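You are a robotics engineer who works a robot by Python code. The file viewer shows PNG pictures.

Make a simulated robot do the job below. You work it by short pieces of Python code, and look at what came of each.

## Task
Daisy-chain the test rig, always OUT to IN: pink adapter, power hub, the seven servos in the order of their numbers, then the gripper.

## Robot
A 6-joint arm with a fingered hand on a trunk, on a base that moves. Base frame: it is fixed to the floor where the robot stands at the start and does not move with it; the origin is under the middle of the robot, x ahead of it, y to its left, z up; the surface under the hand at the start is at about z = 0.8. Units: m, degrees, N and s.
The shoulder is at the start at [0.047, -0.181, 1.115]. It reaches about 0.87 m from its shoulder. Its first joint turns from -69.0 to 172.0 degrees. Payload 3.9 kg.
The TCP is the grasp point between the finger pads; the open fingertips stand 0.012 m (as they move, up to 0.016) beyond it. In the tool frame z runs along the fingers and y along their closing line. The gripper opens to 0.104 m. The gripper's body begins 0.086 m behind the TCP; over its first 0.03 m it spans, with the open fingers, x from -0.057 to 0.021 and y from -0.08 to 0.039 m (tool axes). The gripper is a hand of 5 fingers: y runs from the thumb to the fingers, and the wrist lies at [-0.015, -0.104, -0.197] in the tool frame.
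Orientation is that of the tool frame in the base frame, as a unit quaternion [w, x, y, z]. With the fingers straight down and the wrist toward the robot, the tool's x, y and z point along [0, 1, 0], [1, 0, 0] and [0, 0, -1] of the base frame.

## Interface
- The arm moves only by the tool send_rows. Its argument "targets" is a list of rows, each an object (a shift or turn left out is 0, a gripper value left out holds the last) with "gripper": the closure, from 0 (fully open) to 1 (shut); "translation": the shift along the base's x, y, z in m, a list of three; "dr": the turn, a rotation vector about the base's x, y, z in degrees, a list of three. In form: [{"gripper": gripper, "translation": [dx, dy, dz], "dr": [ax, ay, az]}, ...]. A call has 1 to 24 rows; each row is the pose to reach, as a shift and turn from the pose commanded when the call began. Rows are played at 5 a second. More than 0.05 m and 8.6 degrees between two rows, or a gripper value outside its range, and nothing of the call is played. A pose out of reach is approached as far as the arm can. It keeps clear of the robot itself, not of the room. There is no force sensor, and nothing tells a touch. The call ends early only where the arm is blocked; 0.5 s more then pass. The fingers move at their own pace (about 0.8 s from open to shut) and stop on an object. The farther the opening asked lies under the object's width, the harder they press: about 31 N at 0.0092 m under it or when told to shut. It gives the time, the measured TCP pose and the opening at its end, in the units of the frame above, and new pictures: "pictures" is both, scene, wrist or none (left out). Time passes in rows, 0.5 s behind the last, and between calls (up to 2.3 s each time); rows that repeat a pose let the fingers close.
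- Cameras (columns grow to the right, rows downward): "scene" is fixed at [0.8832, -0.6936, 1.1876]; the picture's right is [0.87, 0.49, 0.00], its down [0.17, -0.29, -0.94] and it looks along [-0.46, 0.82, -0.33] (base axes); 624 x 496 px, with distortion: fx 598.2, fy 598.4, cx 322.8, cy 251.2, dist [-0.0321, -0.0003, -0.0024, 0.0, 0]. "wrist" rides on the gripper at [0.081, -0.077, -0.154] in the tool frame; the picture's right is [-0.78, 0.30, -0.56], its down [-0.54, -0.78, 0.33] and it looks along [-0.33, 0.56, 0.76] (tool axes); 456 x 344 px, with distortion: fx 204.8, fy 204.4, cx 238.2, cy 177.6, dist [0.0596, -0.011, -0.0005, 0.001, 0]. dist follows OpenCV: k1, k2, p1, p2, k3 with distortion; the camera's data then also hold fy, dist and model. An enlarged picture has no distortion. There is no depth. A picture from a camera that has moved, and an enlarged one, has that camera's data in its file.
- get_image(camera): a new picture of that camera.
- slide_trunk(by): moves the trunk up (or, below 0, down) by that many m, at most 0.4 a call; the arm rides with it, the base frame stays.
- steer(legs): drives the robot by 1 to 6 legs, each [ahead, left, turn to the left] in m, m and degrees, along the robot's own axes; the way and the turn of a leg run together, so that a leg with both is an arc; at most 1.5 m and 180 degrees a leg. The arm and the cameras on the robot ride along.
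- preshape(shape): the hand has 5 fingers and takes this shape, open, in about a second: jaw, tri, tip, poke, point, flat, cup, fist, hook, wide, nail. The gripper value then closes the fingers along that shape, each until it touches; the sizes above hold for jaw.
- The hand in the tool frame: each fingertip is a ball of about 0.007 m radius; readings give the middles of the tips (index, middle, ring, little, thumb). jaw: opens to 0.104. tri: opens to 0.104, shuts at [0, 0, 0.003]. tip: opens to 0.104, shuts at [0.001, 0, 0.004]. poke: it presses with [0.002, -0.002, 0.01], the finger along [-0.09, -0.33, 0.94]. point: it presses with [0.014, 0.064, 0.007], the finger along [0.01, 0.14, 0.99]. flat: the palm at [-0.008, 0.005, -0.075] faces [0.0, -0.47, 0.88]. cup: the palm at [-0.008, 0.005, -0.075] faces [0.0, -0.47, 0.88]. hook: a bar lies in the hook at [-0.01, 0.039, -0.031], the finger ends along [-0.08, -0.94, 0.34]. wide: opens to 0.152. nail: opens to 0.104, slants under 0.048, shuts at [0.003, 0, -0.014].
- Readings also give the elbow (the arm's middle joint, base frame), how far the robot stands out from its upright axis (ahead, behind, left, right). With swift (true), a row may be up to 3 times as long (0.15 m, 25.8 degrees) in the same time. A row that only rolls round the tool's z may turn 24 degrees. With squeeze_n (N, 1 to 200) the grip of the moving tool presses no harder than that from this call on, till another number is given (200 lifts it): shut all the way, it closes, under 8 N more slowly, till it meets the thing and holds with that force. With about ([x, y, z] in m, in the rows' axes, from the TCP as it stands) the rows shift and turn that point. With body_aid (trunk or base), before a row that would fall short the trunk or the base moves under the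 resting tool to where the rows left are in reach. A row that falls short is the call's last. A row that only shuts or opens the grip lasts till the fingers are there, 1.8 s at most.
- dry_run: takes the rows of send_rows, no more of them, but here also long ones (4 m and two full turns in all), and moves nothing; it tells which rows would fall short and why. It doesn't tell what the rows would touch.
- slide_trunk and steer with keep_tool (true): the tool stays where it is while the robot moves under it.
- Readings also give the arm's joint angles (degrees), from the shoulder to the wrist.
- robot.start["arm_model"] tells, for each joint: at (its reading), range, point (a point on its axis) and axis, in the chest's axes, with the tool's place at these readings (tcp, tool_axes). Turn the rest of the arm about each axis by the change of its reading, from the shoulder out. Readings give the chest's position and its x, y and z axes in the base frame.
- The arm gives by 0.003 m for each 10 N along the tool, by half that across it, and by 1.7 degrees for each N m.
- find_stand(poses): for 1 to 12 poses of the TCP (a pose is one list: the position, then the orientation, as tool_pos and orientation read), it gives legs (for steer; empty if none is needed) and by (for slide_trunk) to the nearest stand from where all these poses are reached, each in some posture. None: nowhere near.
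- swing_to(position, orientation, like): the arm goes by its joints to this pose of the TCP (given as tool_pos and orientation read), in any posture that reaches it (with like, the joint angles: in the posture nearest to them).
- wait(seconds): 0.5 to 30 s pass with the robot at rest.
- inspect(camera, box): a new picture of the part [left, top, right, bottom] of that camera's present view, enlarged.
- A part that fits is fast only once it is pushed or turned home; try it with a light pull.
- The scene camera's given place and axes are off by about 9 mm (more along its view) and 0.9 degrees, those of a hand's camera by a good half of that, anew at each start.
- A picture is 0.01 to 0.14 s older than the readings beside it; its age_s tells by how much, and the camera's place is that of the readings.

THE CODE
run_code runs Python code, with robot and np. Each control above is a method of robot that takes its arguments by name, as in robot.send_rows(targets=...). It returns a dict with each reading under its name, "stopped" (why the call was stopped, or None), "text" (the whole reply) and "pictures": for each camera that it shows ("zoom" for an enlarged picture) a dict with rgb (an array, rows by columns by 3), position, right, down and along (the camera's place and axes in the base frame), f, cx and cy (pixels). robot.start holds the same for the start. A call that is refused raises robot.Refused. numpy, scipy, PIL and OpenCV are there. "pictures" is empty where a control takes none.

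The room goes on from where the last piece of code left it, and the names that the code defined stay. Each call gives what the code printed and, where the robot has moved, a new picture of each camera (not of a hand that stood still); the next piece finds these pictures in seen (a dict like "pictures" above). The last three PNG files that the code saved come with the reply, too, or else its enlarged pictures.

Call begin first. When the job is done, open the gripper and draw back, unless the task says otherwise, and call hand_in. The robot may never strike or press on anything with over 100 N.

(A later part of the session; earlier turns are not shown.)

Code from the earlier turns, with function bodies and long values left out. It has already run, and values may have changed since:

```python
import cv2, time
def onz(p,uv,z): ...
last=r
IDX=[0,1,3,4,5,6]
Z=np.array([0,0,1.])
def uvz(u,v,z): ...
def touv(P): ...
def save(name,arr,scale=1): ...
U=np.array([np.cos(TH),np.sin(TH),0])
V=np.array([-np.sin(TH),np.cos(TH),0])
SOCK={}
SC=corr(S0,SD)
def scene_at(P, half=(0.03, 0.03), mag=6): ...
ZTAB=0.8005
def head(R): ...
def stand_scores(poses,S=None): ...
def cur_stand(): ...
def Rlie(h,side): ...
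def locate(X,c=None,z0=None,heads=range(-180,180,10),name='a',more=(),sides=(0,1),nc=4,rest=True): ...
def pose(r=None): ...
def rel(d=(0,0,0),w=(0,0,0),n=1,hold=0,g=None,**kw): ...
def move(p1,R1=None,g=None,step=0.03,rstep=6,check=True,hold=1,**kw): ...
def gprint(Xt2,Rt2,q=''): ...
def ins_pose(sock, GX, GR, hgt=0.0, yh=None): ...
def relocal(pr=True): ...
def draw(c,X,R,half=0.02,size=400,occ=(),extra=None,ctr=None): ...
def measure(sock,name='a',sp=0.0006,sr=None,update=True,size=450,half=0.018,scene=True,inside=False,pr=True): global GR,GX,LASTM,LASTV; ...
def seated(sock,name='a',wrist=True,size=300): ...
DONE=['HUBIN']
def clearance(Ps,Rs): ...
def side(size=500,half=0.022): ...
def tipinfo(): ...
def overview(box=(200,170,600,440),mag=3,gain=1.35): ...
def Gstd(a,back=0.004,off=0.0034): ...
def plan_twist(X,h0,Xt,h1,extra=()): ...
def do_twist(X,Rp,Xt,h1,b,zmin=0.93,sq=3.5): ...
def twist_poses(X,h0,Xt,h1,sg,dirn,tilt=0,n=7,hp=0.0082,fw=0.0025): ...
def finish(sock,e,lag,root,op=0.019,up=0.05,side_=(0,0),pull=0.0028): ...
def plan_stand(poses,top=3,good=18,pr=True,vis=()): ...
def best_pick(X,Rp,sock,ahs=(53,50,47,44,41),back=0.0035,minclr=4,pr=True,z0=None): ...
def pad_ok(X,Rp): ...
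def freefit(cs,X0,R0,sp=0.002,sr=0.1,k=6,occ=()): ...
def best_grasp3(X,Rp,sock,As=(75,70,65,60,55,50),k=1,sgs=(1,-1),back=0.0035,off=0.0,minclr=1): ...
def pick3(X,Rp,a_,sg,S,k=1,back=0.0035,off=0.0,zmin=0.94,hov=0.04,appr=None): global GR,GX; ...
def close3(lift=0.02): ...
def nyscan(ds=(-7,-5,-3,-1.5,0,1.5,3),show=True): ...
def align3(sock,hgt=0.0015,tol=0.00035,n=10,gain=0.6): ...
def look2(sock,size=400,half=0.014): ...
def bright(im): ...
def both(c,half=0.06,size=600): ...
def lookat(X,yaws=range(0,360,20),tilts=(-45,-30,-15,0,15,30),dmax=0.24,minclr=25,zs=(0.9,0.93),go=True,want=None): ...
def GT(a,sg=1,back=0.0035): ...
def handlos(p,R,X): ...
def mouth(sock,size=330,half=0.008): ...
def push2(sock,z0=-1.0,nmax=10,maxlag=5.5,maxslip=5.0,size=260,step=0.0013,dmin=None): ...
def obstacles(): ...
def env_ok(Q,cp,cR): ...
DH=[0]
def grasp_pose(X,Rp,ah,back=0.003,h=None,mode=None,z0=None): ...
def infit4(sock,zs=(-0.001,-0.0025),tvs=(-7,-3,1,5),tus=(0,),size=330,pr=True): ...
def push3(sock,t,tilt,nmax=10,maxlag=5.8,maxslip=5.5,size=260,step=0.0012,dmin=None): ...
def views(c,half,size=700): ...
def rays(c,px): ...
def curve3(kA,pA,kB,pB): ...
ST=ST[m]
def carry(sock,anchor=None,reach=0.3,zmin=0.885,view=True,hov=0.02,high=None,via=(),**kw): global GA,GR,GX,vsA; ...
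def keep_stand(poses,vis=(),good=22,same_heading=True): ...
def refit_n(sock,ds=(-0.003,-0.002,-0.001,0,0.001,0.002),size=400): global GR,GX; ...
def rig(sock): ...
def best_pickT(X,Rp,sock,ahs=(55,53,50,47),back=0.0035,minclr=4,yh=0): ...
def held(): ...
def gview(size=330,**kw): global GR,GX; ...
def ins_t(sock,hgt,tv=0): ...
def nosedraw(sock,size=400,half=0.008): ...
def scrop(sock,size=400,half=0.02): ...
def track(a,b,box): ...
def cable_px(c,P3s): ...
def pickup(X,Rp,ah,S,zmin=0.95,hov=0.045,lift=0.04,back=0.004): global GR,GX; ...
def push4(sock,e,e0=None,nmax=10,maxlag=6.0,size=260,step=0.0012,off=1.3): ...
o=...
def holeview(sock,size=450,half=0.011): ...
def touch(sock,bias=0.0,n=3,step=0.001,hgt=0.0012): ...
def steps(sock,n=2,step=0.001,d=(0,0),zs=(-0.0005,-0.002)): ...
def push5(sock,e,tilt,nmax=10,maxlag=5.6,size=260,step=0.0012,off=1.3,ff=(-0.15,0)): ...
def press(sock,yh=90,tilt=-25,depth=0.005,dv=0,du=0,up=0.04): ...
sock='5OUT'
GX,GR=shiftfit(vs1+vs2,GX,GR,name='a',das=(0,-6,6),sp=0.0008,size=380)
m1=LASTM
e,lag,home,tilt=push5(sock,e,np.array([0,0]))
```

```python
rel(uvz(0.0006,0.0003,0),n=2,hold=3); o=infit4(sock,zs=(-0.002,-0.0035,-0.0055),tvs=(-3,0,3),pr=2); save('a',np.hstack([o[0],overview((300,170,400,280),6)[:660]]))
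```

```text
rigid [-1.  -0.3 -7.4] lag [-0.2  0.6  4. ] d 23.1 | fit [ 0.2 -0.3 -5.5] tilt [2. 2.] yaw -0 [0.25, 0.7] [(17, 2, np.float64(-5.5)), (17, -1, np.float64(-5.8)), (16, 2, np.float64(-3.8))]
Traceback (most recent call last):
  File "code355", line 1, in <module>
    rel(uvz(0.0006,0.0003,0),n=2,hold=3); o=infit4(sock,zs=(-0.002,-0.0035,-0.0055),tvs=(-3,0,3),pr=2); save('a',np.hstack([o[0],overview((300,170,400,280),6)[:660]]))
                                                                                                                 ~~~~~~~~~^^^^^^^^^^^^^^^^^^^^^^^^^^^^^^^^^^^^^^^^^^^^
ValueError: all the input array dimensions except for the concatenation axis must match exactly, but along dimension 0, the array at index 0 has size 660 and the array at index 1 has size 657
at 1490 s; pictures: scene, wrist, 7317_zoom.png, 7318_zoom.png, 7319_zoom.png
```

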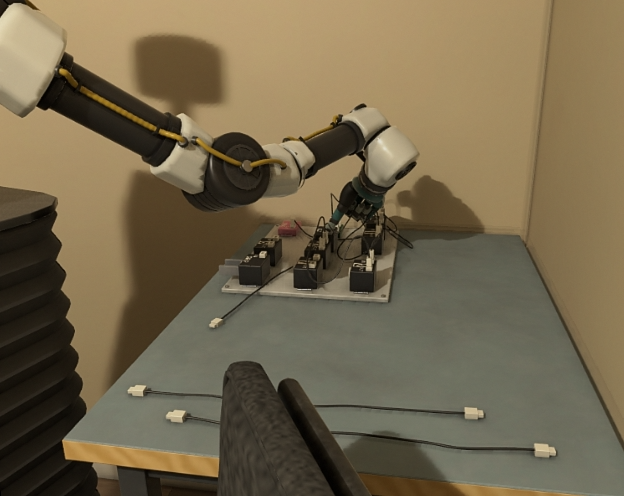

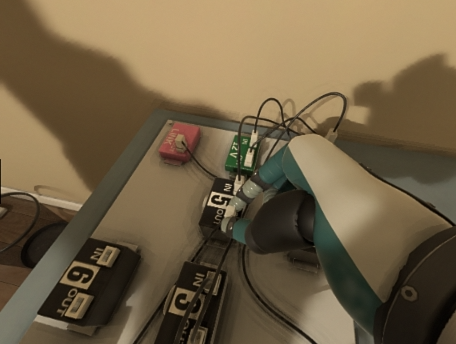

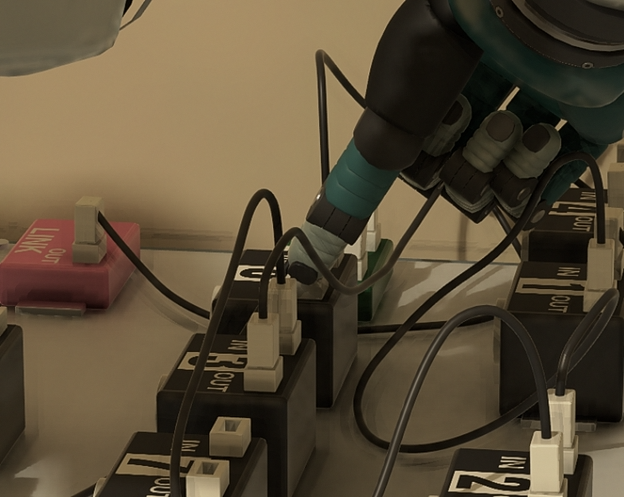

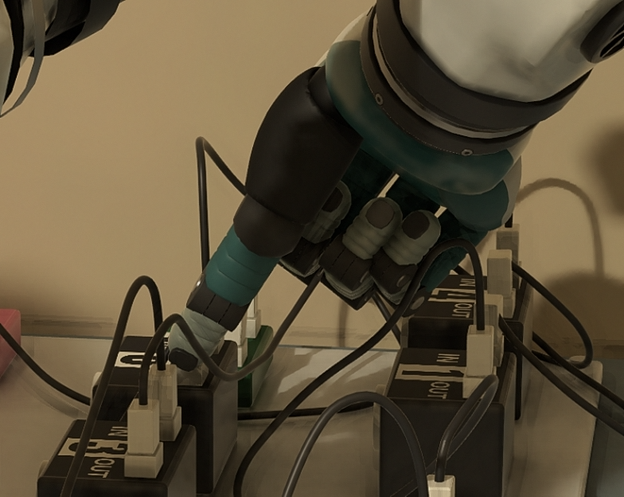

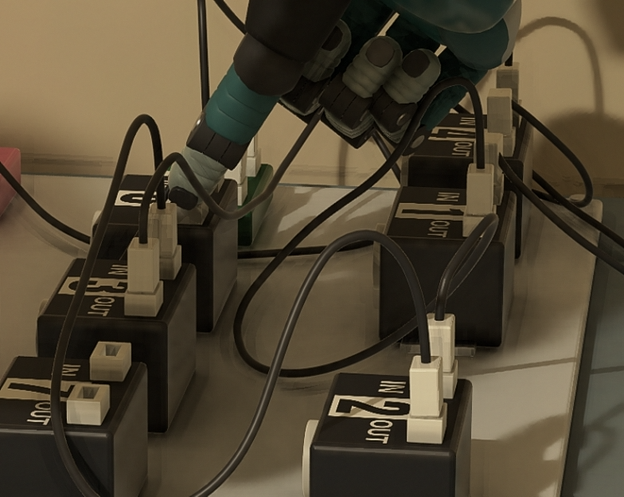

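```python
rel(-0.001*Z,n=2,hold=2)
im,e,lag,t,tilt,dd=infit4(sock,zs=(-0.0045,-0.006),tvs=(-3,0,3))
ov=overview(); save('a',np.hstack([im,cv2.resize(ov,(int(ov.shape[1]*660/ov.shape[0]),660))]))
```

```text
rigid [-0.7 -0.4 -7.6] lag [0.1 0.6 4.7] d 23.1 | fit [ 0.2 -0.2 -5.3] tilt [ 0. -2.] yaw -1 [0.25, 0.63]
at 1491 s; pictures: scene, wrist, a.png
```

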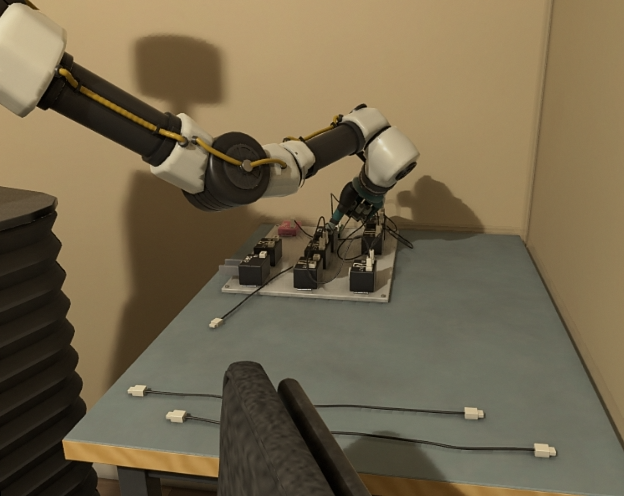

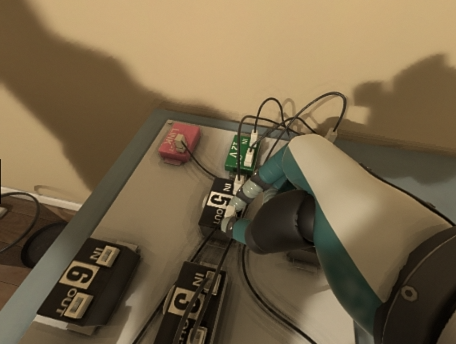

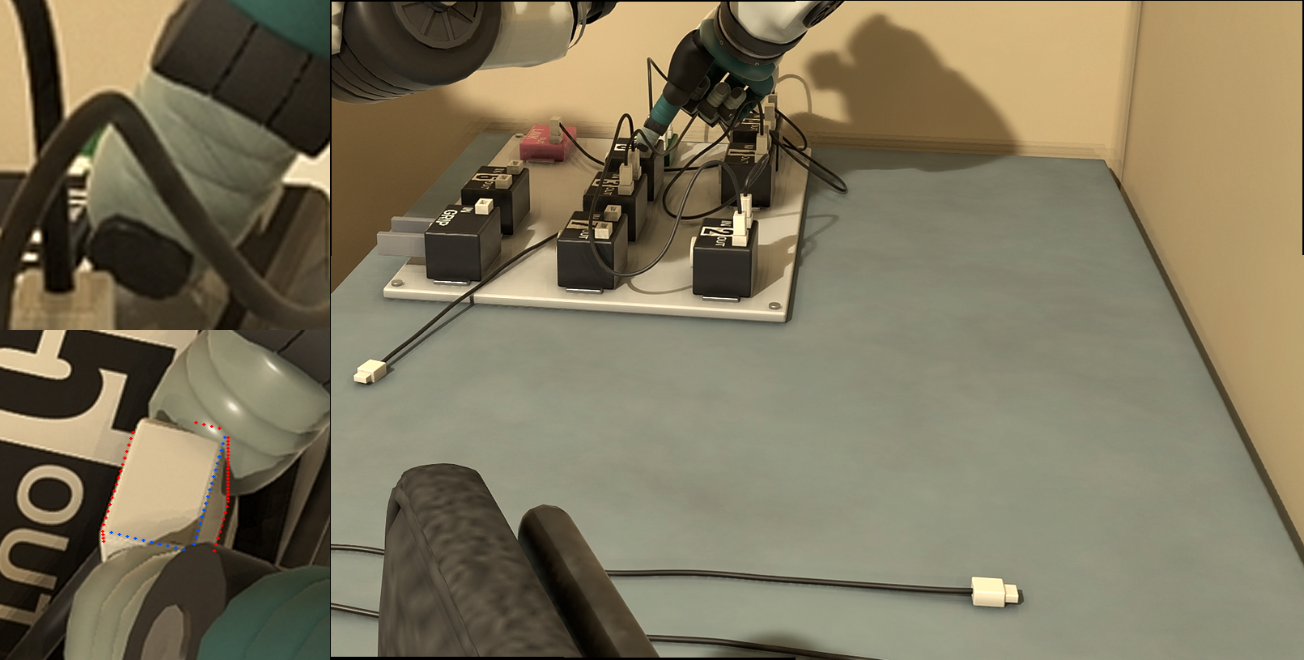

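```python
e=finish(sock,e,lag,False,op=0.018,up=0.06,side_=(0.01,-0.005)); print(DONE)
```

```text
rigid [-1.5 -0.4 -5.1] lag [-0.8  0.1 -0.8] d 22.9 | fit [-0.   0.  -6.5] tilt [3. 1.] yaw -0 [0.56, 0.65]
5OUT tip [ 0.02 -0.03 -6.41] tilt [1.  0.9] [(0.6, 82), (0.45, 79)]
['HUBIN', 'LINKOUT', 'HUBOUT', '1IN', '1OUT', '2IN', '3IN', '2OUT', '3OUT', '4IN', '5IN', '4OUT', '5OUT']
at 1498 s; pictures: scene, wrist, b.png
```

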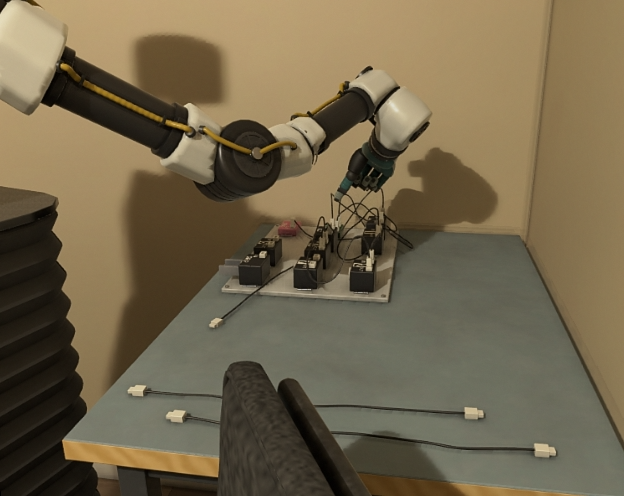

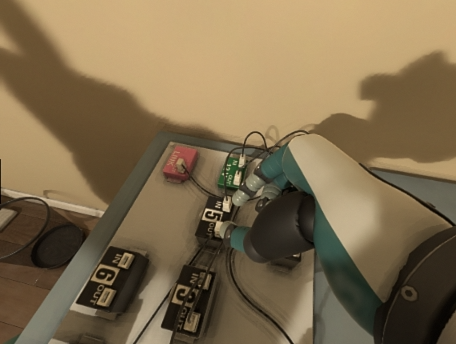

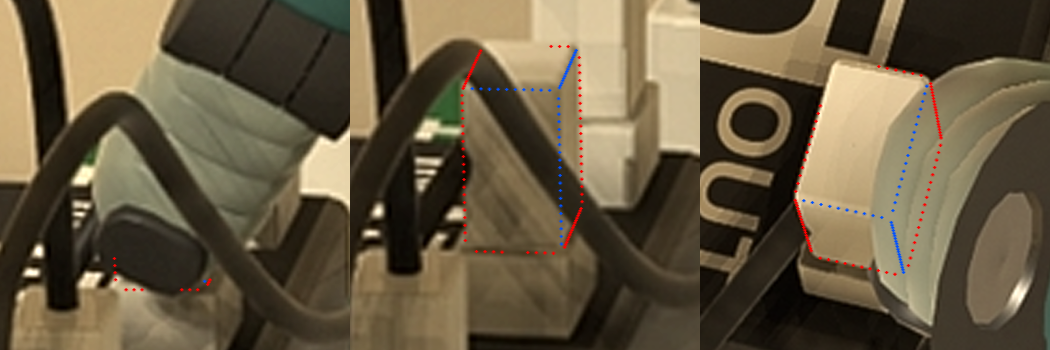

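```python
p,R=pose(); print(touv(p))
save('a',overview((270,130,450,300),6))
```

```text
[0.4229 0.1245 0.9261]
at 1498 s; pictures: a.png
```

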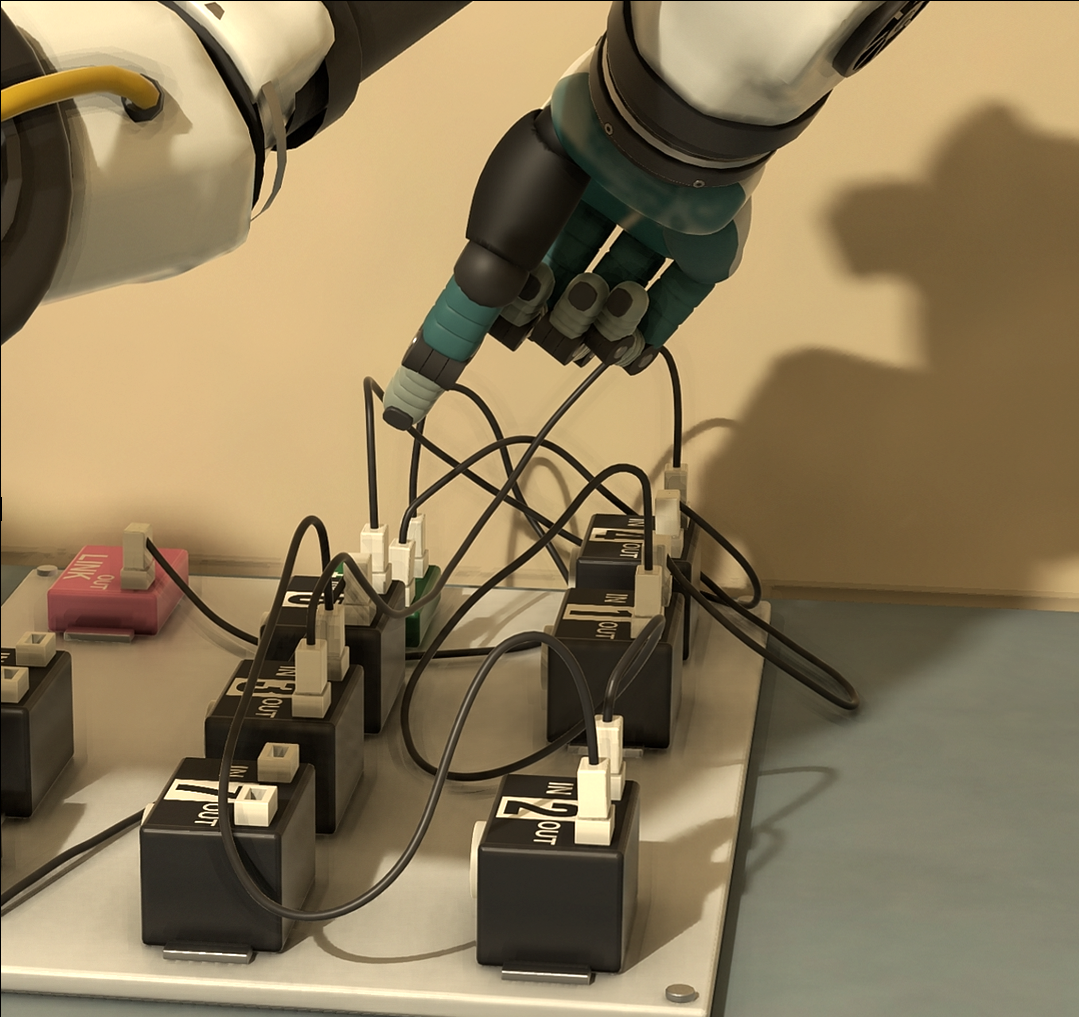

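```python
a=overview((300,150,420,260),6)
p,R=pose(); move(p+uvz(0,-0.015,0.008),R,step=0.005,minc=-20)
b=overview((300,150,420,260),6); h=min(a.shape[0],b.shape[0]); save('a',np.hstack([a[:h],b[:h]]))
```

```text
at 1499 s; pictures: scene, wrist, a.png
```

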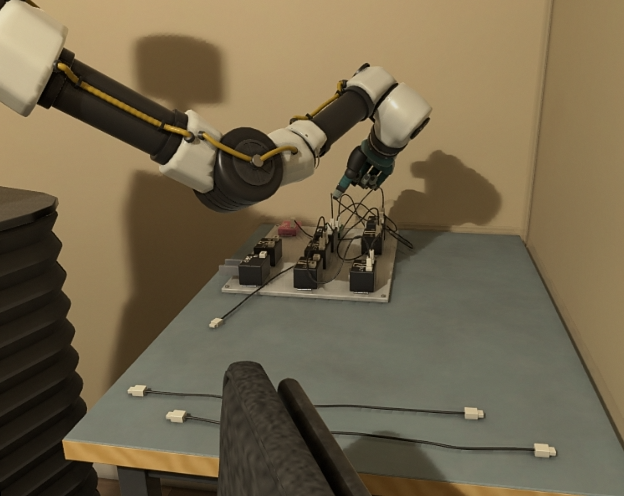

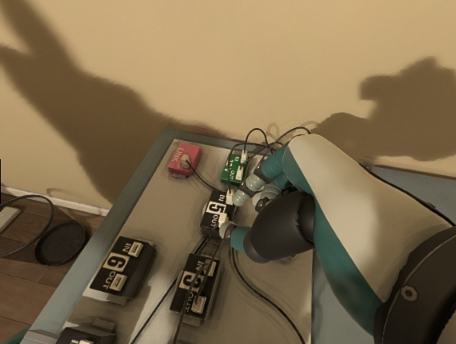

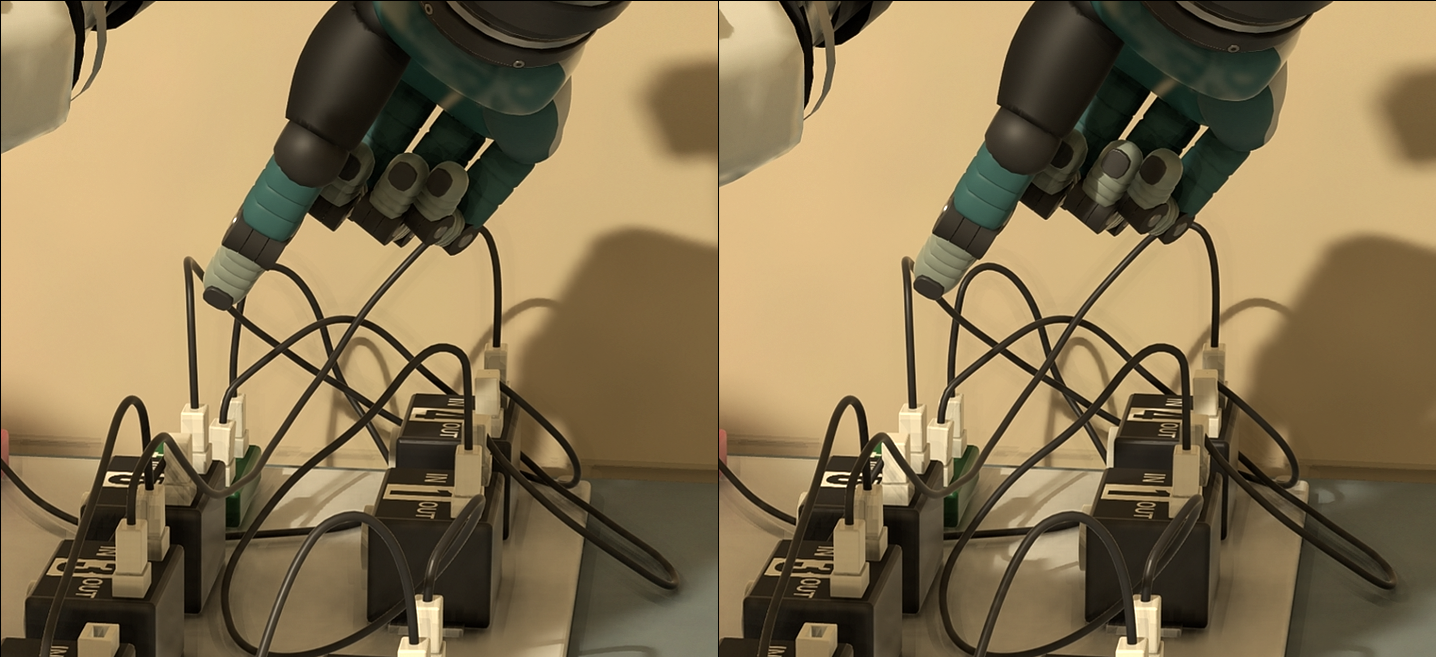

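```python
p,R=pose(); move(p+uvz(0,-0.025,0.035),R,step=0.012,minc=-20)
e,im=seated('1OUT',name=None)
X,Rp=locate(onz(SC,[(216,323)],ZTAB+0.004)[0],name=None)
c=scene_at(X,(0.04,0.032)); im2=draw(c,X,Rp,0.025,300)
save('a',np.hstack([im[:300],im2]))
save('b',overview((190,170,430,345),5))
print(touv(SOCK['6IN']),touv(SOCK['5OUT']),DH)
```

```text
1OUT tip [-0.2   0.08 -5.67] tilt [-1.2  0.3] [(0.61, 80)]
plug [ 0.2838 -0.2092  0.8046] head -105.0 up [0.01 0.01 1.  ] score 1.07 iou 0.69 next [(1.05, 0, -105), (1.02, 0, -105), (1.0, 0, -105)]
[0.3067 0.0714 0.8516] [0.4007 0.1294 0.8517] [0]
at 1500 s; pictures: scene, wrist, a.png, b.png
```

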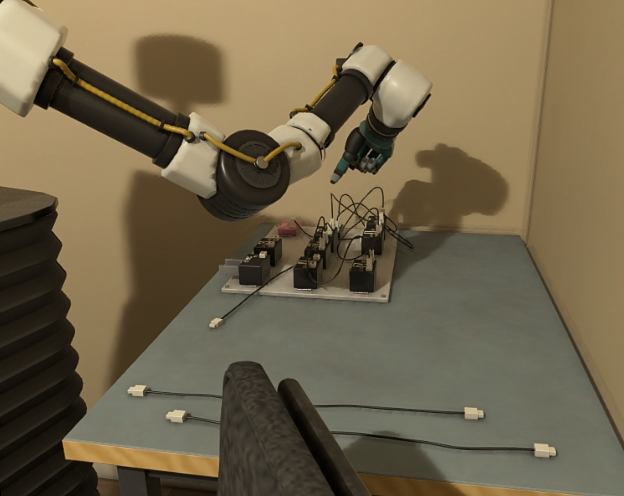

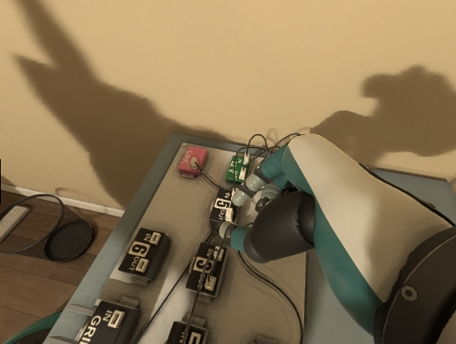

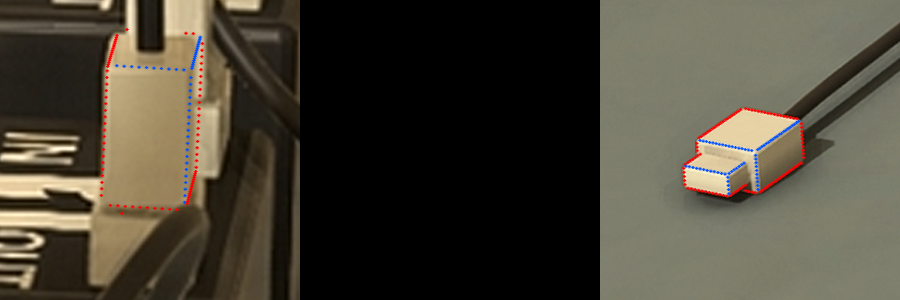

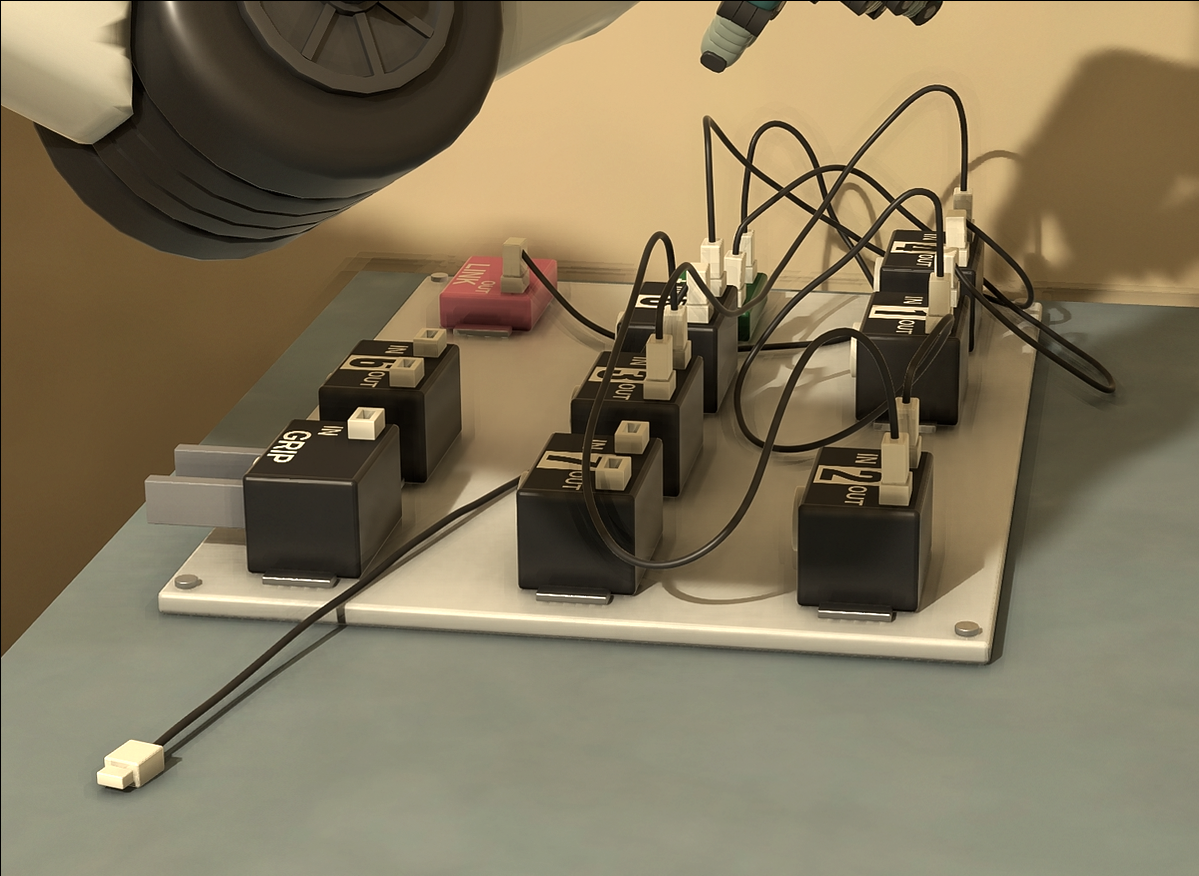

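```python
sock='6IN'
for dh in (-15,-10,-5,0,5,10):
    DH[0]=dh
    print(dh,[ (ah,clearance(*[[x] for x in grasp_pose(X,Rp,ah,0.0035,h=0.0074,z0=ZTAB)])) for ah in (54,50,46)])
DH[0]=0
```

```text
-15 [(54, (-14.1, 'G', 31)), (50, (-12.0, 'G', 31)), (46, (-6.2, 'GIN', 31))]
-10 [(54, (-13.2, 'G', 31)), (50, (-11.5, 'G', 31)), (46, (-0.8, 'G', 31))]
-5 [(54, (-10.7, 'G', 31)), (50, (-8.7, 'G', 31)), (46, (1.3, 'G', 31))]
0 [(54, (-5.0, 'jaws', 31)), (50, (1.2, 'jaws', 31)), (46, (11.1, 'jaws', 31))]
5 [(54, (-8.4, 'jaws', 31)), (50, (-0.8, 'jaws', 31)), (46, (10.2, 'jaws', 31))]
10 [(54, (-2.7, 'jaws', 31)), (50, (3.9, 'jaws', 31)), (46, (14.1, 'jaws', 31))]
at 1500 s; pictures: none, as the robot has not moved
```

```python
for (u,v) in [(0.284,-0.209),(0.26,-0.20),(0.31,-0.21),(0.34,-0.215),(0.37,-0.215)]:
    row=[]
    for h in range(-160,-39,10):
        Xi=uvz(u,v,X[2]); Ri=Rlie(h,0); pk,Rk=grasp_pose(Xi,Ri,52,0.0035,h=0.0074,z0=ZTAB); c=clearance([pk],[Rk]); row.append('%d:%.0f%s'%(h,c[0],c[1][:3]))
    print(u,v,' '.join(row))
print(obstacles()[0])
```

```text
0.284 -0.209 -160:-17 -150:-207 -140:-207 -130:1G -120:-15G -110:-11G -100:-5jaw -90:14jaw -80:20tab -70:20tab -60:20tab -50:20tab -40:20tab
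0.26 -0.2 -160:-207OU -150:-207 -140:-17 -130:-13G -120:-6G -110:7jaw -100:12jaw -90:20tab -80:20tab -70:20tab -60:20tab -50:20tab -40:20tab
0.31 -0.21 -160:-152 -150:-27 -140:-247IN -130:-177 -120:-7G -110:-16G -100:-6jaw -90:-7jaw -80:20jaw -70:20tab -60:20tab -50:20tab -40:20tab
0.34 -0.215 -160:-202 -150:-182 -140:-37 -130:-217IN -120:-127 -110:-14G -100:-20G -90:-10jaw -80:-6jaw -70:18jaw -60:20tab -50:20tab -40:20tab
0.37 -0.215 -160:-92 -150:-202 -140:-172 -130:-67 -120:-207 -110:-67 -100:-19G -90:-20G -80:-10jaw -70:-6jaw -60:20tab -50:20tab -40:20tab
['2', '7', 'G', '3', '6', '1', '5', '4', 'HUB', 'LINK', '2IN', '2INplug', '2OUT', '2OUTplug', '7IN', '7OUT', 'GIN', '3IN', '3INplug', '3OUT', '3OUTplug', '6IN', '6OUT', '1IN', '1INplug', '1OUT', '1OUTplug', '5IN', '5INplug', '5OUT', '5OUTplug', '4IN', '4INplug', '4OUT', '4OUTplug', 'HUBIN', 'HUBINplug', 'HUBOUT', 'HUBOUTplug', 'LINKOUT', 'LINKOUTplug', 'board', 'table', 'lwall', 'bwall', 'jaws', 'HUBINroot', 'HUBOUTroot', '1OUTroot', '2INroot', '3INroot', '2OUTroot', '3OUTroot', '4INroot', '5INroot', 'chair']
at 1500 s; pictures: none, as the robot has not moved
```

```python
for h in (-90,-80,-70):
    print(h); best_pick(uvz(0.285,-0.205,X[2]),Rlie(h,0),sock,ahs=(53,))
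Xt=uvz(0.287,-0.205,X[2]); b=plan_twist(X,head(Rp),Xt,-72)
```

```text
-90
53 (12.8, 'jaws', 31) [ -0.12  -0.36 115.     0.  ] -29 [[-41, 117, 141, 89, -99, 141], [0, 0, 0, 0, 0, 0]]
-80
53 (19.1, 'table', 5) [ -0.16  -0.36 105.     0.  ] -53 [[-48, 141, 138, 84, -83, 134], [0, 0, 0, 0, 0, 0]]
-70
53 (19.1, 'table', 5) [ -0.16  -0.36 105.     0.  ] -50 [[-49, 138, 143, 73, -89, 135], [0, 0, 0, 0, 0, 0]]
14 (1, 1, 0) [-0.16  -0.265 95.     0.2  ] (28.7, 'table', 10)
13 (1, 1, -12) [-0.16  -0.312 95.     0.2  ] (25.6, 'table', 10)
11 (-1, 1, 15) [-0.12  -0.312 85.     0.2  ] (30.7, 'table', 10)
at 1500 s; pictures: none, as the robot has not moved
```

```python
print(ST.shape, [np.unique(ST[:,k].round(3)) for k in range(4)])
for h in (-90,-75,-60):
    pk,Rk=grasp_pose(uvz(0.285,-0.205,X[2]),Rlie(h,0),53,0.0035,h=0.0074,z0=ZTAB); print('pick',h); plan_stand([(pk,Rk),(pk+0.045*Z,Rk)],3)
for s_ in ('6IN','6OUT','7IN','7OUT','GIN'):
    P=[ins_pose(s_,*Gstd(51),-0.006),ins_pose(s_,*Gstd(51),0.03)]; print(s_,clearance([P[0][0]],[P[0][1]])); plan_stand(P,3,vis=(0,))
```

```text
(792, 4) [array([-0.16 , -0.12 , -0.08 , -0.045, -0.015]), array([-0.36 , -0.312, -0.265, -0.218, -0.17 , -0.123, -0.075, -0.028]), array([ 25.,  35.,  45.,  55.,  65.,  75.,  85.,  95., 105., 115.]), array([0. , 0.1, 0.2])]
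pick -90
feasible 0 current -99
   [ -0.12  -0.36 115.     0.  ] -29 [[-41, 117, 141, 89, -99, 141], [0, 0, 0, 0, 0, 0]]
   [ -0.08  -0.36 115.     0.  ] -54 [[-47, 142, 143, 100, -76, 145], [0, 0, 0, 0, 0, 0]]
   [ -0.16  -0.36 105.     0.  ] -54 [[-47, 142, 133, 94, -80, 132], [0, 0, 0, 0, 0, 0]]
pick -75
feasible 0 current -99
   [ -0.16   -0.218 115.      0.2  ] 1 [[-39, 18, 104, -30, -108, 68], [-43, 22, 114, -27, -114, 67]]
   [ -0.16  -0.36 105.     0.  ] -52 [[-49, 140, 141, 79, -86, 135], [0, 0, 0, 0, 0, 0]]
   [-0.081 -0.36  94.5    0.1  ] -99 [[0, 0, 0, 0, 0, 0], [0, 0, 0, 0, 0, 0]]
pick -60
feasible 1 current -99
   [ -0.16   -0.218 105.      0.1  ] 6 [[-42, 16, 125, -46, -102, 43], [-43, 21, 134, -43, -109, 40]]
   [-0.081 -0.36  94.5    0.1  ] -99 [[0, 0, 0, 0, 0, 0], [0, 0, 0, 0, 0, 0]]
   [-0.08 -0.36 95.    0.1 ] -99 [[0, 0, 0, 0, 0, 0], [0, 0, 0, 0, 0, 0]]
6IN (-4.4, '3INroot', 20)
feasible 120 current 3
   [-0.08 -0.36 95.    0.2 ] 38 [[27, 23, 66, 69, -74, -18], [25, 25, 73, 69, -76, -12]]
   [-0.12 -0.36 85.    0.1 ] 24 [[42, 17, 67, 62, -88, -13], [42, 18, 72, 63, -91, -8]]
   [-0.16 -0.36 95.    0.1 ] 30 [[36, 34, 68, 76, -83, -13], [36, 36, 73, 77, -85, -7]]
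6OUT (-1.0, '3OUTroot', 20)
feasible 119 current 3
   [-0.08 -0.36 95.    0.2 ] 37 [[19, 27, 75, 73, -73, -15], [18, 29, 82, 73, -75, -9]]
   [-0.12 -0.36 85.    0.1 ] 24 [[35, 21, 77, 67, -89, -9], [36, 22, 82, 68, -91, -4]]
   [-0.16 -0.36 95.    0.1 ] 32 [[28, 39, 77, 83, -80, -10], [28, 42, 81, 84, -82, -5]]
7IN (1.2, '2INroot', 19)
feasible 157 current 3
   [-0.08 -0.36 85.    0.1 ] 24 [[32, 31, 75, 77, -89, -14], [33, 33, 80, 79, -91, -9]]
   [-0.12 -0.36 95.    0.1 ] 28 [[24, 49, 72, 94, -80, -17], [24, 53, 76, 96, -81, -13]]
   [-0.08 -0.36 95.    0.2 ] 31 [[22, 38, 61, 86, -76, -28], [19, 41, 70, 88, -76, -21]]
7OUT (-1.0, '2OUTroot', 20)
feasible 160 current 19
   [-0.081 -0.36  94.5    0.1  ] 19 [[8, 58, 88, 103, -69, -12], [7, 63, 92, 107, -67, -9]]
   [-0.08 -0.36 95.    0.1 ] 18 [[7, 59, 89, 104, -67, -12], [6, 64, 93, 109, -66, -9]]
   [-0.12 -0.36 95.    0.1 ] 23 [[15, 56, 77, 103, -75, -18], [14, 61, 82, 107, -74, -14]]
GIN (13.1, '7', 14)
feasible 114 current 3
   [-0.08 -0.36 95.    0.2 ] 30 [[7, 35, 87, 80, -68, -12], [6, 38, 93, 82, -69, -6]]
   [-0.16 -0.36 95.    0.1 ] 24 [[14, 51, 87, 95, -72, -8], [14, 55, 91, 98, -72, -4]]
   [-0.08 -0.36 85.    0.2 ] 32 [[19, 20, 78, 68, -80, -18], [19, 22, 85, 68, -83, -12]]
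at 1500 s; pictures: none, as the robot has not moved
```

```python
import time as _t
t0=_t.time()
for (u,v) in [(0.284,-0.209),(0.34,-0.215),(0.40,-0.22),(0.46,-0.215),(0.52,-0.20),(0.58,-0.17)]:
    row=[]
    for h in range(-180,180,15):
        Xi=uvz(u,v,X[2]); Ri=Rlie(h,0); pk,Rk=grasp_pose(Xi,Ri,52,0.0035,h=0.0074,z0=ZTAB); c=clearance([pk],[Rk])
        if c[0]<3: continue
        sc,Qs=stand_scores([(pk,Rk),(pk+0.045*Z,Rk)])
        if sc.max()>5: row.append('%d:c%.0f/s%.0f/n%d'%(h,c[0],sc.max(),(sc>8).sum()))
    print(u,v,' '.join(row),round(_t.time()-t0))
```

```text
0.284 -0.209 -60:c20/s6/n0 -45:c20/s9/n1 -30:c20/s10/n2 -15:c20/s8/n0 0:c20/s16/n10 15:c20/s20/n15 30:c20/s24/n33 45:c20/s30/n64 60:c20/s31/n93 75:c20/s28/n97 90:c20/s24/n72 105:c20/s17/n16 120:c20/s10/n2 135:c20/s14/n9 150:c20/s16/n12 165:c20/s11/n14 11
0.34 -0.215 -180:c19/s9/n6 -60:c20/s20/n14 -45:c20/s27/n13 -30:c20/s25/n16 -15:c20/s18/n16 0:c20/s20/n17 15:c20/s25/n34 30:c20/s30/n58 45:c20/s31/n91 60:c20/s31/n114 75:c20/s27/n95 90:c20/s26/n35 105:c20/s11/n2 120:c20/s16/n11 135:c20/s14/n16 150:c20/s13/n18 165:c20/s12/n12 25
0.4 -0.22 -180:c20/s11/n6 -60:c20/s33/n52 -45:c20/s30/n52 -30:c20/s26/n47 -15:c20/s18/n47 0:c20/s26/n43 15:c20/s30/n58 30:c20/s34/n89 45:c20/s34/n116 60:c20/s33/n100 75:c20/s29/n64 90:c20/s7/n0 105:c20/s15/n3 120:c20/s14/n13 135:c20/s15/n17 150:c20/s14/n10 165:c20/s11/n8 39
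0.46 -0.215 -180:c20/s10/n5 -165:c20/s10/n3 -45:c20/s36/n91 -30:c20/s30/n84 -15:c20/s20/n68 0:c20/s26/n58 15:c20/s35/n80 30:c20/s36/n104 45:c20/s38/n127 60:c20/s33/n88 75:c20/s16/n18 90:c20/s9/n1 105:c20/s10/n1 120:c20/s14/n10 135:c20/s13/n9 150:c20/s12/n5 165:c20/s10/n3 50
0.52 -0.2 -180:c20/s11/n1 -165:c20/s10/n2 -150:c20/s13/n4 -135:c20/s15/n7 -45:c20/s37/n113 -30:c20/s30/n106 -15:c20/s25/n87 0:c20/s29/n70 15:c20/s37/n94 30:c20/s39/n123 45:c20/s40/n105 60:c20/s28/n76 75:c20/s18/n23 90:c20/s7/n0 65
0.58 -0.17 -150:c20/s14/n2 -135:c20/s14/n5 -120:c20/s16/n16 -30:c20/s30/n124 -15:c20/s26/n105 0:c20/s32/n85 15:c20/s37/n107 30:c20/s39/n135 45:c20/s40/n133 60:c20/s26/n75 75:c20/s17/n23 90:c20/s6/n0 77
at 1500 s; pictures: none, as the robot has not moved
```

```python
Xt=uvz(0.365,-0.210,X[2]); b=plan_twist(X,head(Rp),Xt,-42)
```

```text
5 (1, 1, 15) [-0.16  -0.265 95.     0.2  ] (30.7, 'table', 10)
3 (1, 1, 0) [ -0.16  -0.36 105.     0.2 ] (28.7, 'table', 10)
1 (1, 1, -12) [-0.16  -0.312 95.     0.2  ] (25.6, 'table', 10)
at 1500 s; pictures: none, as the robot has not moved
```

```python
res={}
for (u,v,h) in [(0.365,-0.21,-75),(0.365,-0.21,-60),(0.40,-0.21,-60),(0.40,-0.21,-85)]:
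    print(u,v,h); res[(u,v,h)]=plan_twist(X,head(Rp),uvz(u,v,X[2]),h)
```

```text
0.365 -0.21 -75
13 (1, 1, 0) [-0.16  -0.218 85.     0.2  ] (28.7, 'table', 10)
11 (1, 1, -12) [-0.16  -0.312 95.     0.2  ] (25.6, 'table', 10)
12 (1, 1, 15) [-0.12  -0.123 85.     0.2  ] (30.7, 'table', 10)
0.365 -0.21 -60
8 (1, 1, 0) [ -0.16  -0.36 105.     0.2 ] (28.7, 'table', 10)
8 (1, 1, 15) [-0.16  -0.218 95.     0.2  ] (30.7, 'table', 10)
6 (1, 1, -12) [-0.16  -0.312 95.     0.2  ] (25.6, 'table', 10)
0.4 -0.21 -60
8 (1, 1, 0) [-0.16  -0.218 85.     0.2  ] (28.7, 'table', 10)
7 (1, 1, 15) [-0.16  -0.218 95.     0.2  ] (30.7, 'table', 10)
5 (1, 1, -12) [-0.16  -0.312 95.     0.2  ] (25.6, 'table', 10)
0.4 -0.21 -85
15 (1, 1, 0) [-0.16  -0.218 85.     0.2  ] (28.7, 'table', 10)
13 (-1, 1, 0) [-0.08 -0.36 95.    0.2 ] (28.7, 'table', 10)
13 (1, 1, -12) [-0.16  -0.312 95.     0.2  ] (25.6, 'table', 10)
at 1500 s; pictures: none, as the robot has not moved
```

```python
Xt=uvz(0.40,-0.208,X[2]); L,dh=twist_poses(X,head(Rp),Xt,-80,-1,1,0); S=np.r_[cur_stand()[:3],0.2]
sc,Qs=stand_scores(L+[(L[0][0]+0.05*Z,L[0][1])],S[None]); print(sc,Qs[[0,-2],0][:,IDX].round(), clearance([a for a,b in L],[b for a,b in L]))
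print(np.array(last['joints']).round() if 'joints' in last else last.keys())
```

```text
[8.2467] [[ -18.   44.  110.   78.  -80.  -82.]
 [   4.   42.   82.   74. -107. -118.]] (28.7, 'table', 10)
dict_keys(['stopped', 'text', 't', 'tool_pos', 'orientation', 'grip_width', 'shape', 'fingertips', 'joint angles', 'elbow', "joints allow a turn about the tool's z of", 'trunk travel left (down, up)', 'robot x, y, heading', 'stands out', 'chest position', 'chest axes', 'pictures'])
at 1500 s; pictures: none, as the robot has not moved
```

```python
Xt=uvz(0.40,-0.208,X[2])
b=(0,13,-1,1,0,S,None); im=do_twist(X,Rp,Xt,-84,b,zmin=0.96)
ov=overview((190,190,430,365),4); save('a',np.hstack([cv2.resize(im,(600,300)),cv2.resize(ov,(int(ov.shape[1]*300/ov.shape[0]),300))])); save('b',ov)
```

```text
ride [0.39 0.05 0.95] -> [0.39 0.04 1.08]
stand [-0.081 -0.36  94.5    0.2  ]
hand corr [-0.3 -0.8  0.1] [(67, 69)]
hand corr [-0.6  0.4  0.6] [(70, 73)]
idx [0.2, 13.3, 5.3] th [-0.1, -9.2, 2.5] d 22.7 w 5.2
idx [0.2, 13.3, 5.3] th [0.2, -9.2, 2.9] d 22.6 w 4.6
at 1517 s; pictures: scene, wrist, a.png, b.png
```

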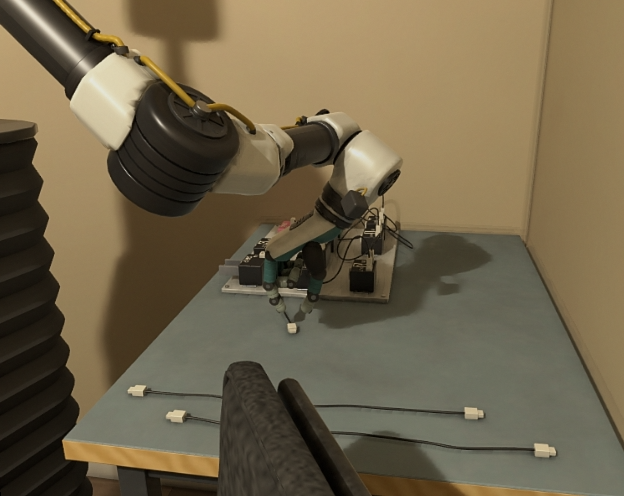

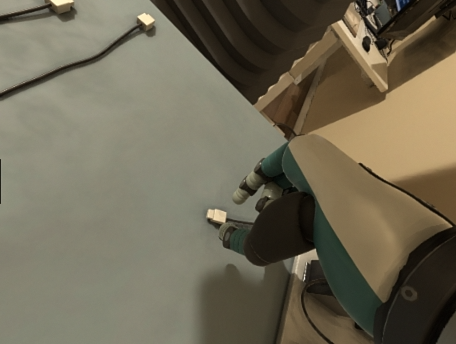

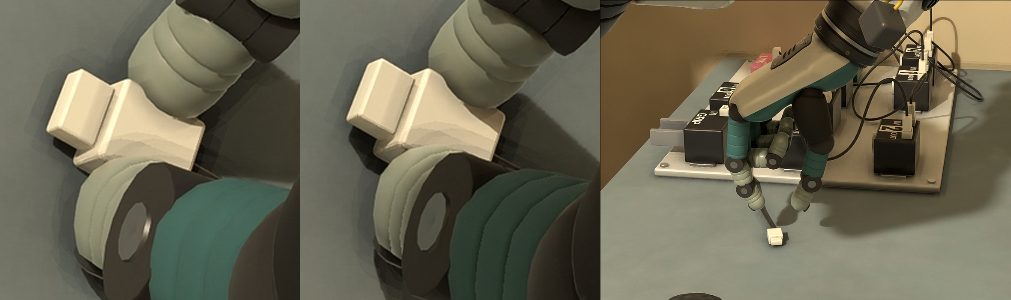

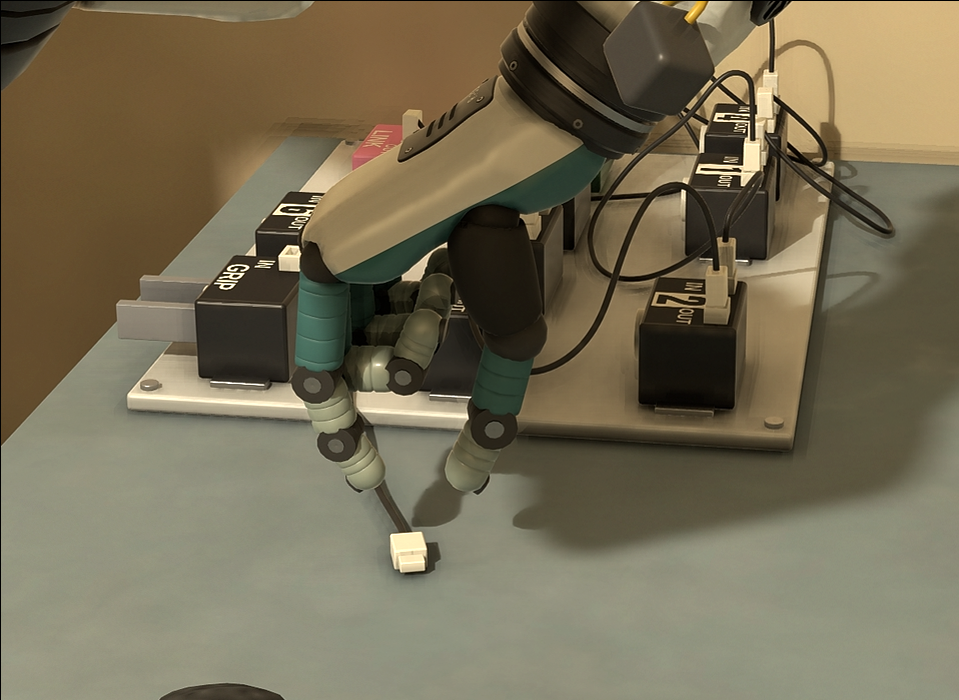

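```python
X,Rp=locate(onz(SC,[(292,328)],ZTAB+0.004)[0],heads=range(-120,-40,5),sides=(0,))
for h in (-80,-75,-70,-65,-60,-55,-50,-45):
    pk,Rk=grasp_pose(X,Rlie(h,0),53,0.0035,h=0.0074,z0=ZTAB); print(h,clearance([pk],[Rk]))
for h in (-55,-45):
    L,dh=twist_poses(X,head(Rp),X+0.004*U,h,-1,1,0); sc,Qs=stand_scores(L,cur_stand()[None]); print(h,sc,Qs[[0,-1],0][:,IDX].round(), clearance([a for a,b in L],[b for a,b in L]))
b=plan_twist(X,head(Rp),X+0.004*U,-48)
best_pick(X,Rlie(-52,0),sock,ahs=(53,))
```

```text
plug [ 0.3972 -0.2083  0.8046] head -71.3 up [-0.01  0.01  1.  ] score 1.06 iou 0.92 next [(1.04, 0, -71), (1.02, 0, -71), (0.98, 0, -71)]
-80 (-23.3, 'G', 31)
-75 (-12.7, 'jaws', 31)
-70 (-12.7, 'jaws', 31)
-65 (-6.0, 'jaws', 31)
-60 (7.1, 'jaws', 31)
-55 (19.1, 'table', 5)
-50 (19.1, 'table', 5)
-45 (19.1, 'table', 5)
-55 [-99.] [[   6.   39.   82.   68. -112. -125.]
 [   0.    0.    0.    0.    0.    0.]] (28.7, 'table', 10)
-45 [0.] [[   6.   39.   82.   68. -112. -125.]
 [   0.    0.    0.    0.    0.    0.]] (28.7, 'table', 10)
15 (1, 1, 0) [-0.081 -0.36  94.5    0.2  ] (28.7, 'table', 10)
22 (1, 1, 15) [-0.08 -0.36 95.    0.2 ] (30.7, 'table', 10)
18 (1, 1, -12) [-0.08 -0.36 85.    0.2 ] (25.6, 'table', 10)
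53 (19.1, 'table', 5) [-0.16  -0.312 95.     0.2  ] 28 [[-13, 16, 85, -48, -74, 36], [30, 32, 53, 78, -77, -29]]
at 1517 s; pictures: a.png
```

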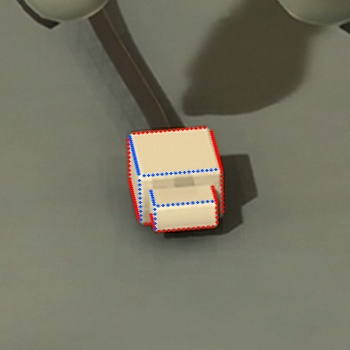

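```python
b=(0,22,1,1,15,cur_stand(),None); im=do_twist(X,Rp,X+0.006*U+0.002*V,-46,b,zmin=0.90)
X,Rp=locate(X+0.006*U+0.002*V,heads=range(-90,-20,5),sides=(0,),name='b'); save('a',im)
```

```text
hand corr [ 0.5 -0.4  0.6] [(76, 76)]
hand corr [ 0.3 -0.2  0.7] [(75, 75)]
idx [0.9, 10.9, 5.4] th [0.4, -12.2, 2.1] d 23.3 w 7.7
idx [0.8, 8.2, 3.7] th [0.7, -14.5, 3.0] d 22.7 w 8.4
plug [ 0.4036 -0.2055  0.8047] head -56.7 up [-0.03 -0.    1.  ] score 1.19 iou 0.94 next [(1.15, 0, -57), (1.14, 0, -57), (1.1, 0, -57)]
at 1535 s; pictures: scene, wrist, b.png, a.png
```

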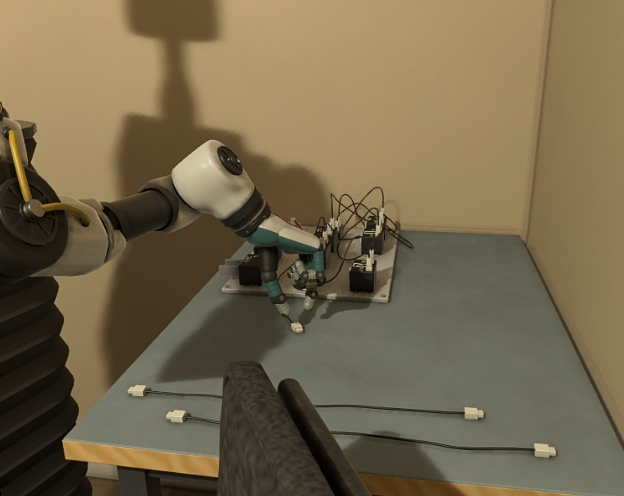

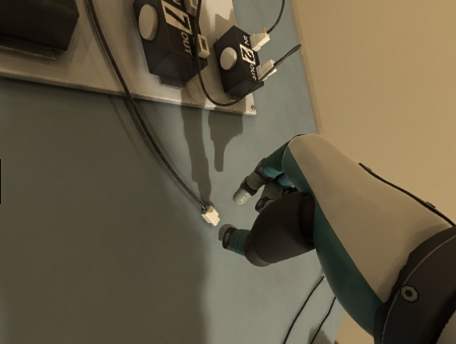

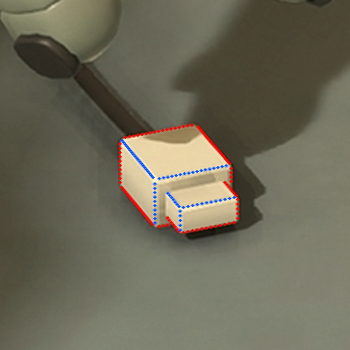

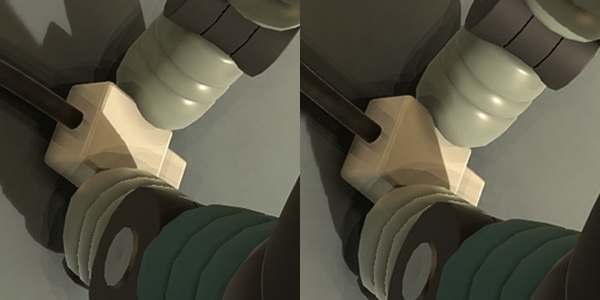

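```python
DH[0]=2; ah,S=best_pick(X,Rp,sock,ahs=(53,))
pk,Rk=grasp_pose(X,Rp,53,0.0035,h=0.0074,z0=ZTAB); P=[(pk,Rk),(pk+0.045*Z,Rk),ins_pose(sock,*Gstd(51),-0.006),ins_pose(sock,*Gstd(51),0.03)]
plan_stand(P,4,good=22,vis=(2,)); print(stand_scores(P,cur_stand()[None])[0]); print(np.round(last['joint angles']))
```

```text
53 (19.1, 'table', 5) [ -0.12  -0.36 105.     0.2 ] 24 [[-13, 17, 86, -45, -85, 41], [18, 39, 65, 85, -67, -19]]
feasible 45 current -99
   [ -0.12  -0.36 105.     0.2 ] 24 [[-13, 17, 86, -45, -85, 41], [16, 43, 73, 87, -67, -13]]
   [-0.16  -0.312 95.     0.2  ] 28 [[-10, 17, 83, -47, -76, 36], [27, 35, 63, 80, -78, -21]]
   [ -0.12   -0.312 105.      0.2  ] 23 [[-22, 19, 92, -42, -85, 45], [3, 51, 83, 96, -60, -12]]
   [ -0.16  -0.36 105.     0.2 ] 24 [[-12, 22, 83, -39, -83, 42], [23, 43, 61, 88, -72, -21]]
[-99.]
[-26.  27.   0. 115. -12. -68.  44.]
at 1535 s; pictures: none, as the robot has not moved
```

```python
S=np.array([-0.16,-0.312,cur_stand()[2],0.2]); ok=pickup(X,Rp,53,S,zmin=0.90); DH[0]=0; print(ok)
```

```text
clr (19.1, 'jaws', 31)
ride [ 0.5  -0.19  0.96] -> [ 0.42 -0.14  0.95]
stand [-0.163 -0.312 94.6    0.2  ]
hand corr [0.2 0.3 0.9] [(80, 80)]
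hand corr [-0.  -0.4  0.7] [(72, 72)]
hand corr [-0.1 -0.2  0.5] [(71, 71)]
final off [-0.4 -0.2  1.3]
PC in plug [-4.2  0.5  2.6]
idx [0.9, 11.3, 5.3] th [-0.7, -11.0, 3.5] d 22.4 w 2.4
idx [0.9, 11.3, 5.3] th [-0.1, -13.0, 3.0] d 24.4 w 4.2
in hand [ 0.8 -1.2  8.7] W a 55.0 n.y -2.0 roll 0.0 pinch in plug [-4.2  1.1  3.1] 
idx [0.9, 11.3, 5.3] th [-0.1, -13.0, 3.0] d 24.4 w 4.2
True
at 1548 s; pictures: scene, wrist, a.png
```

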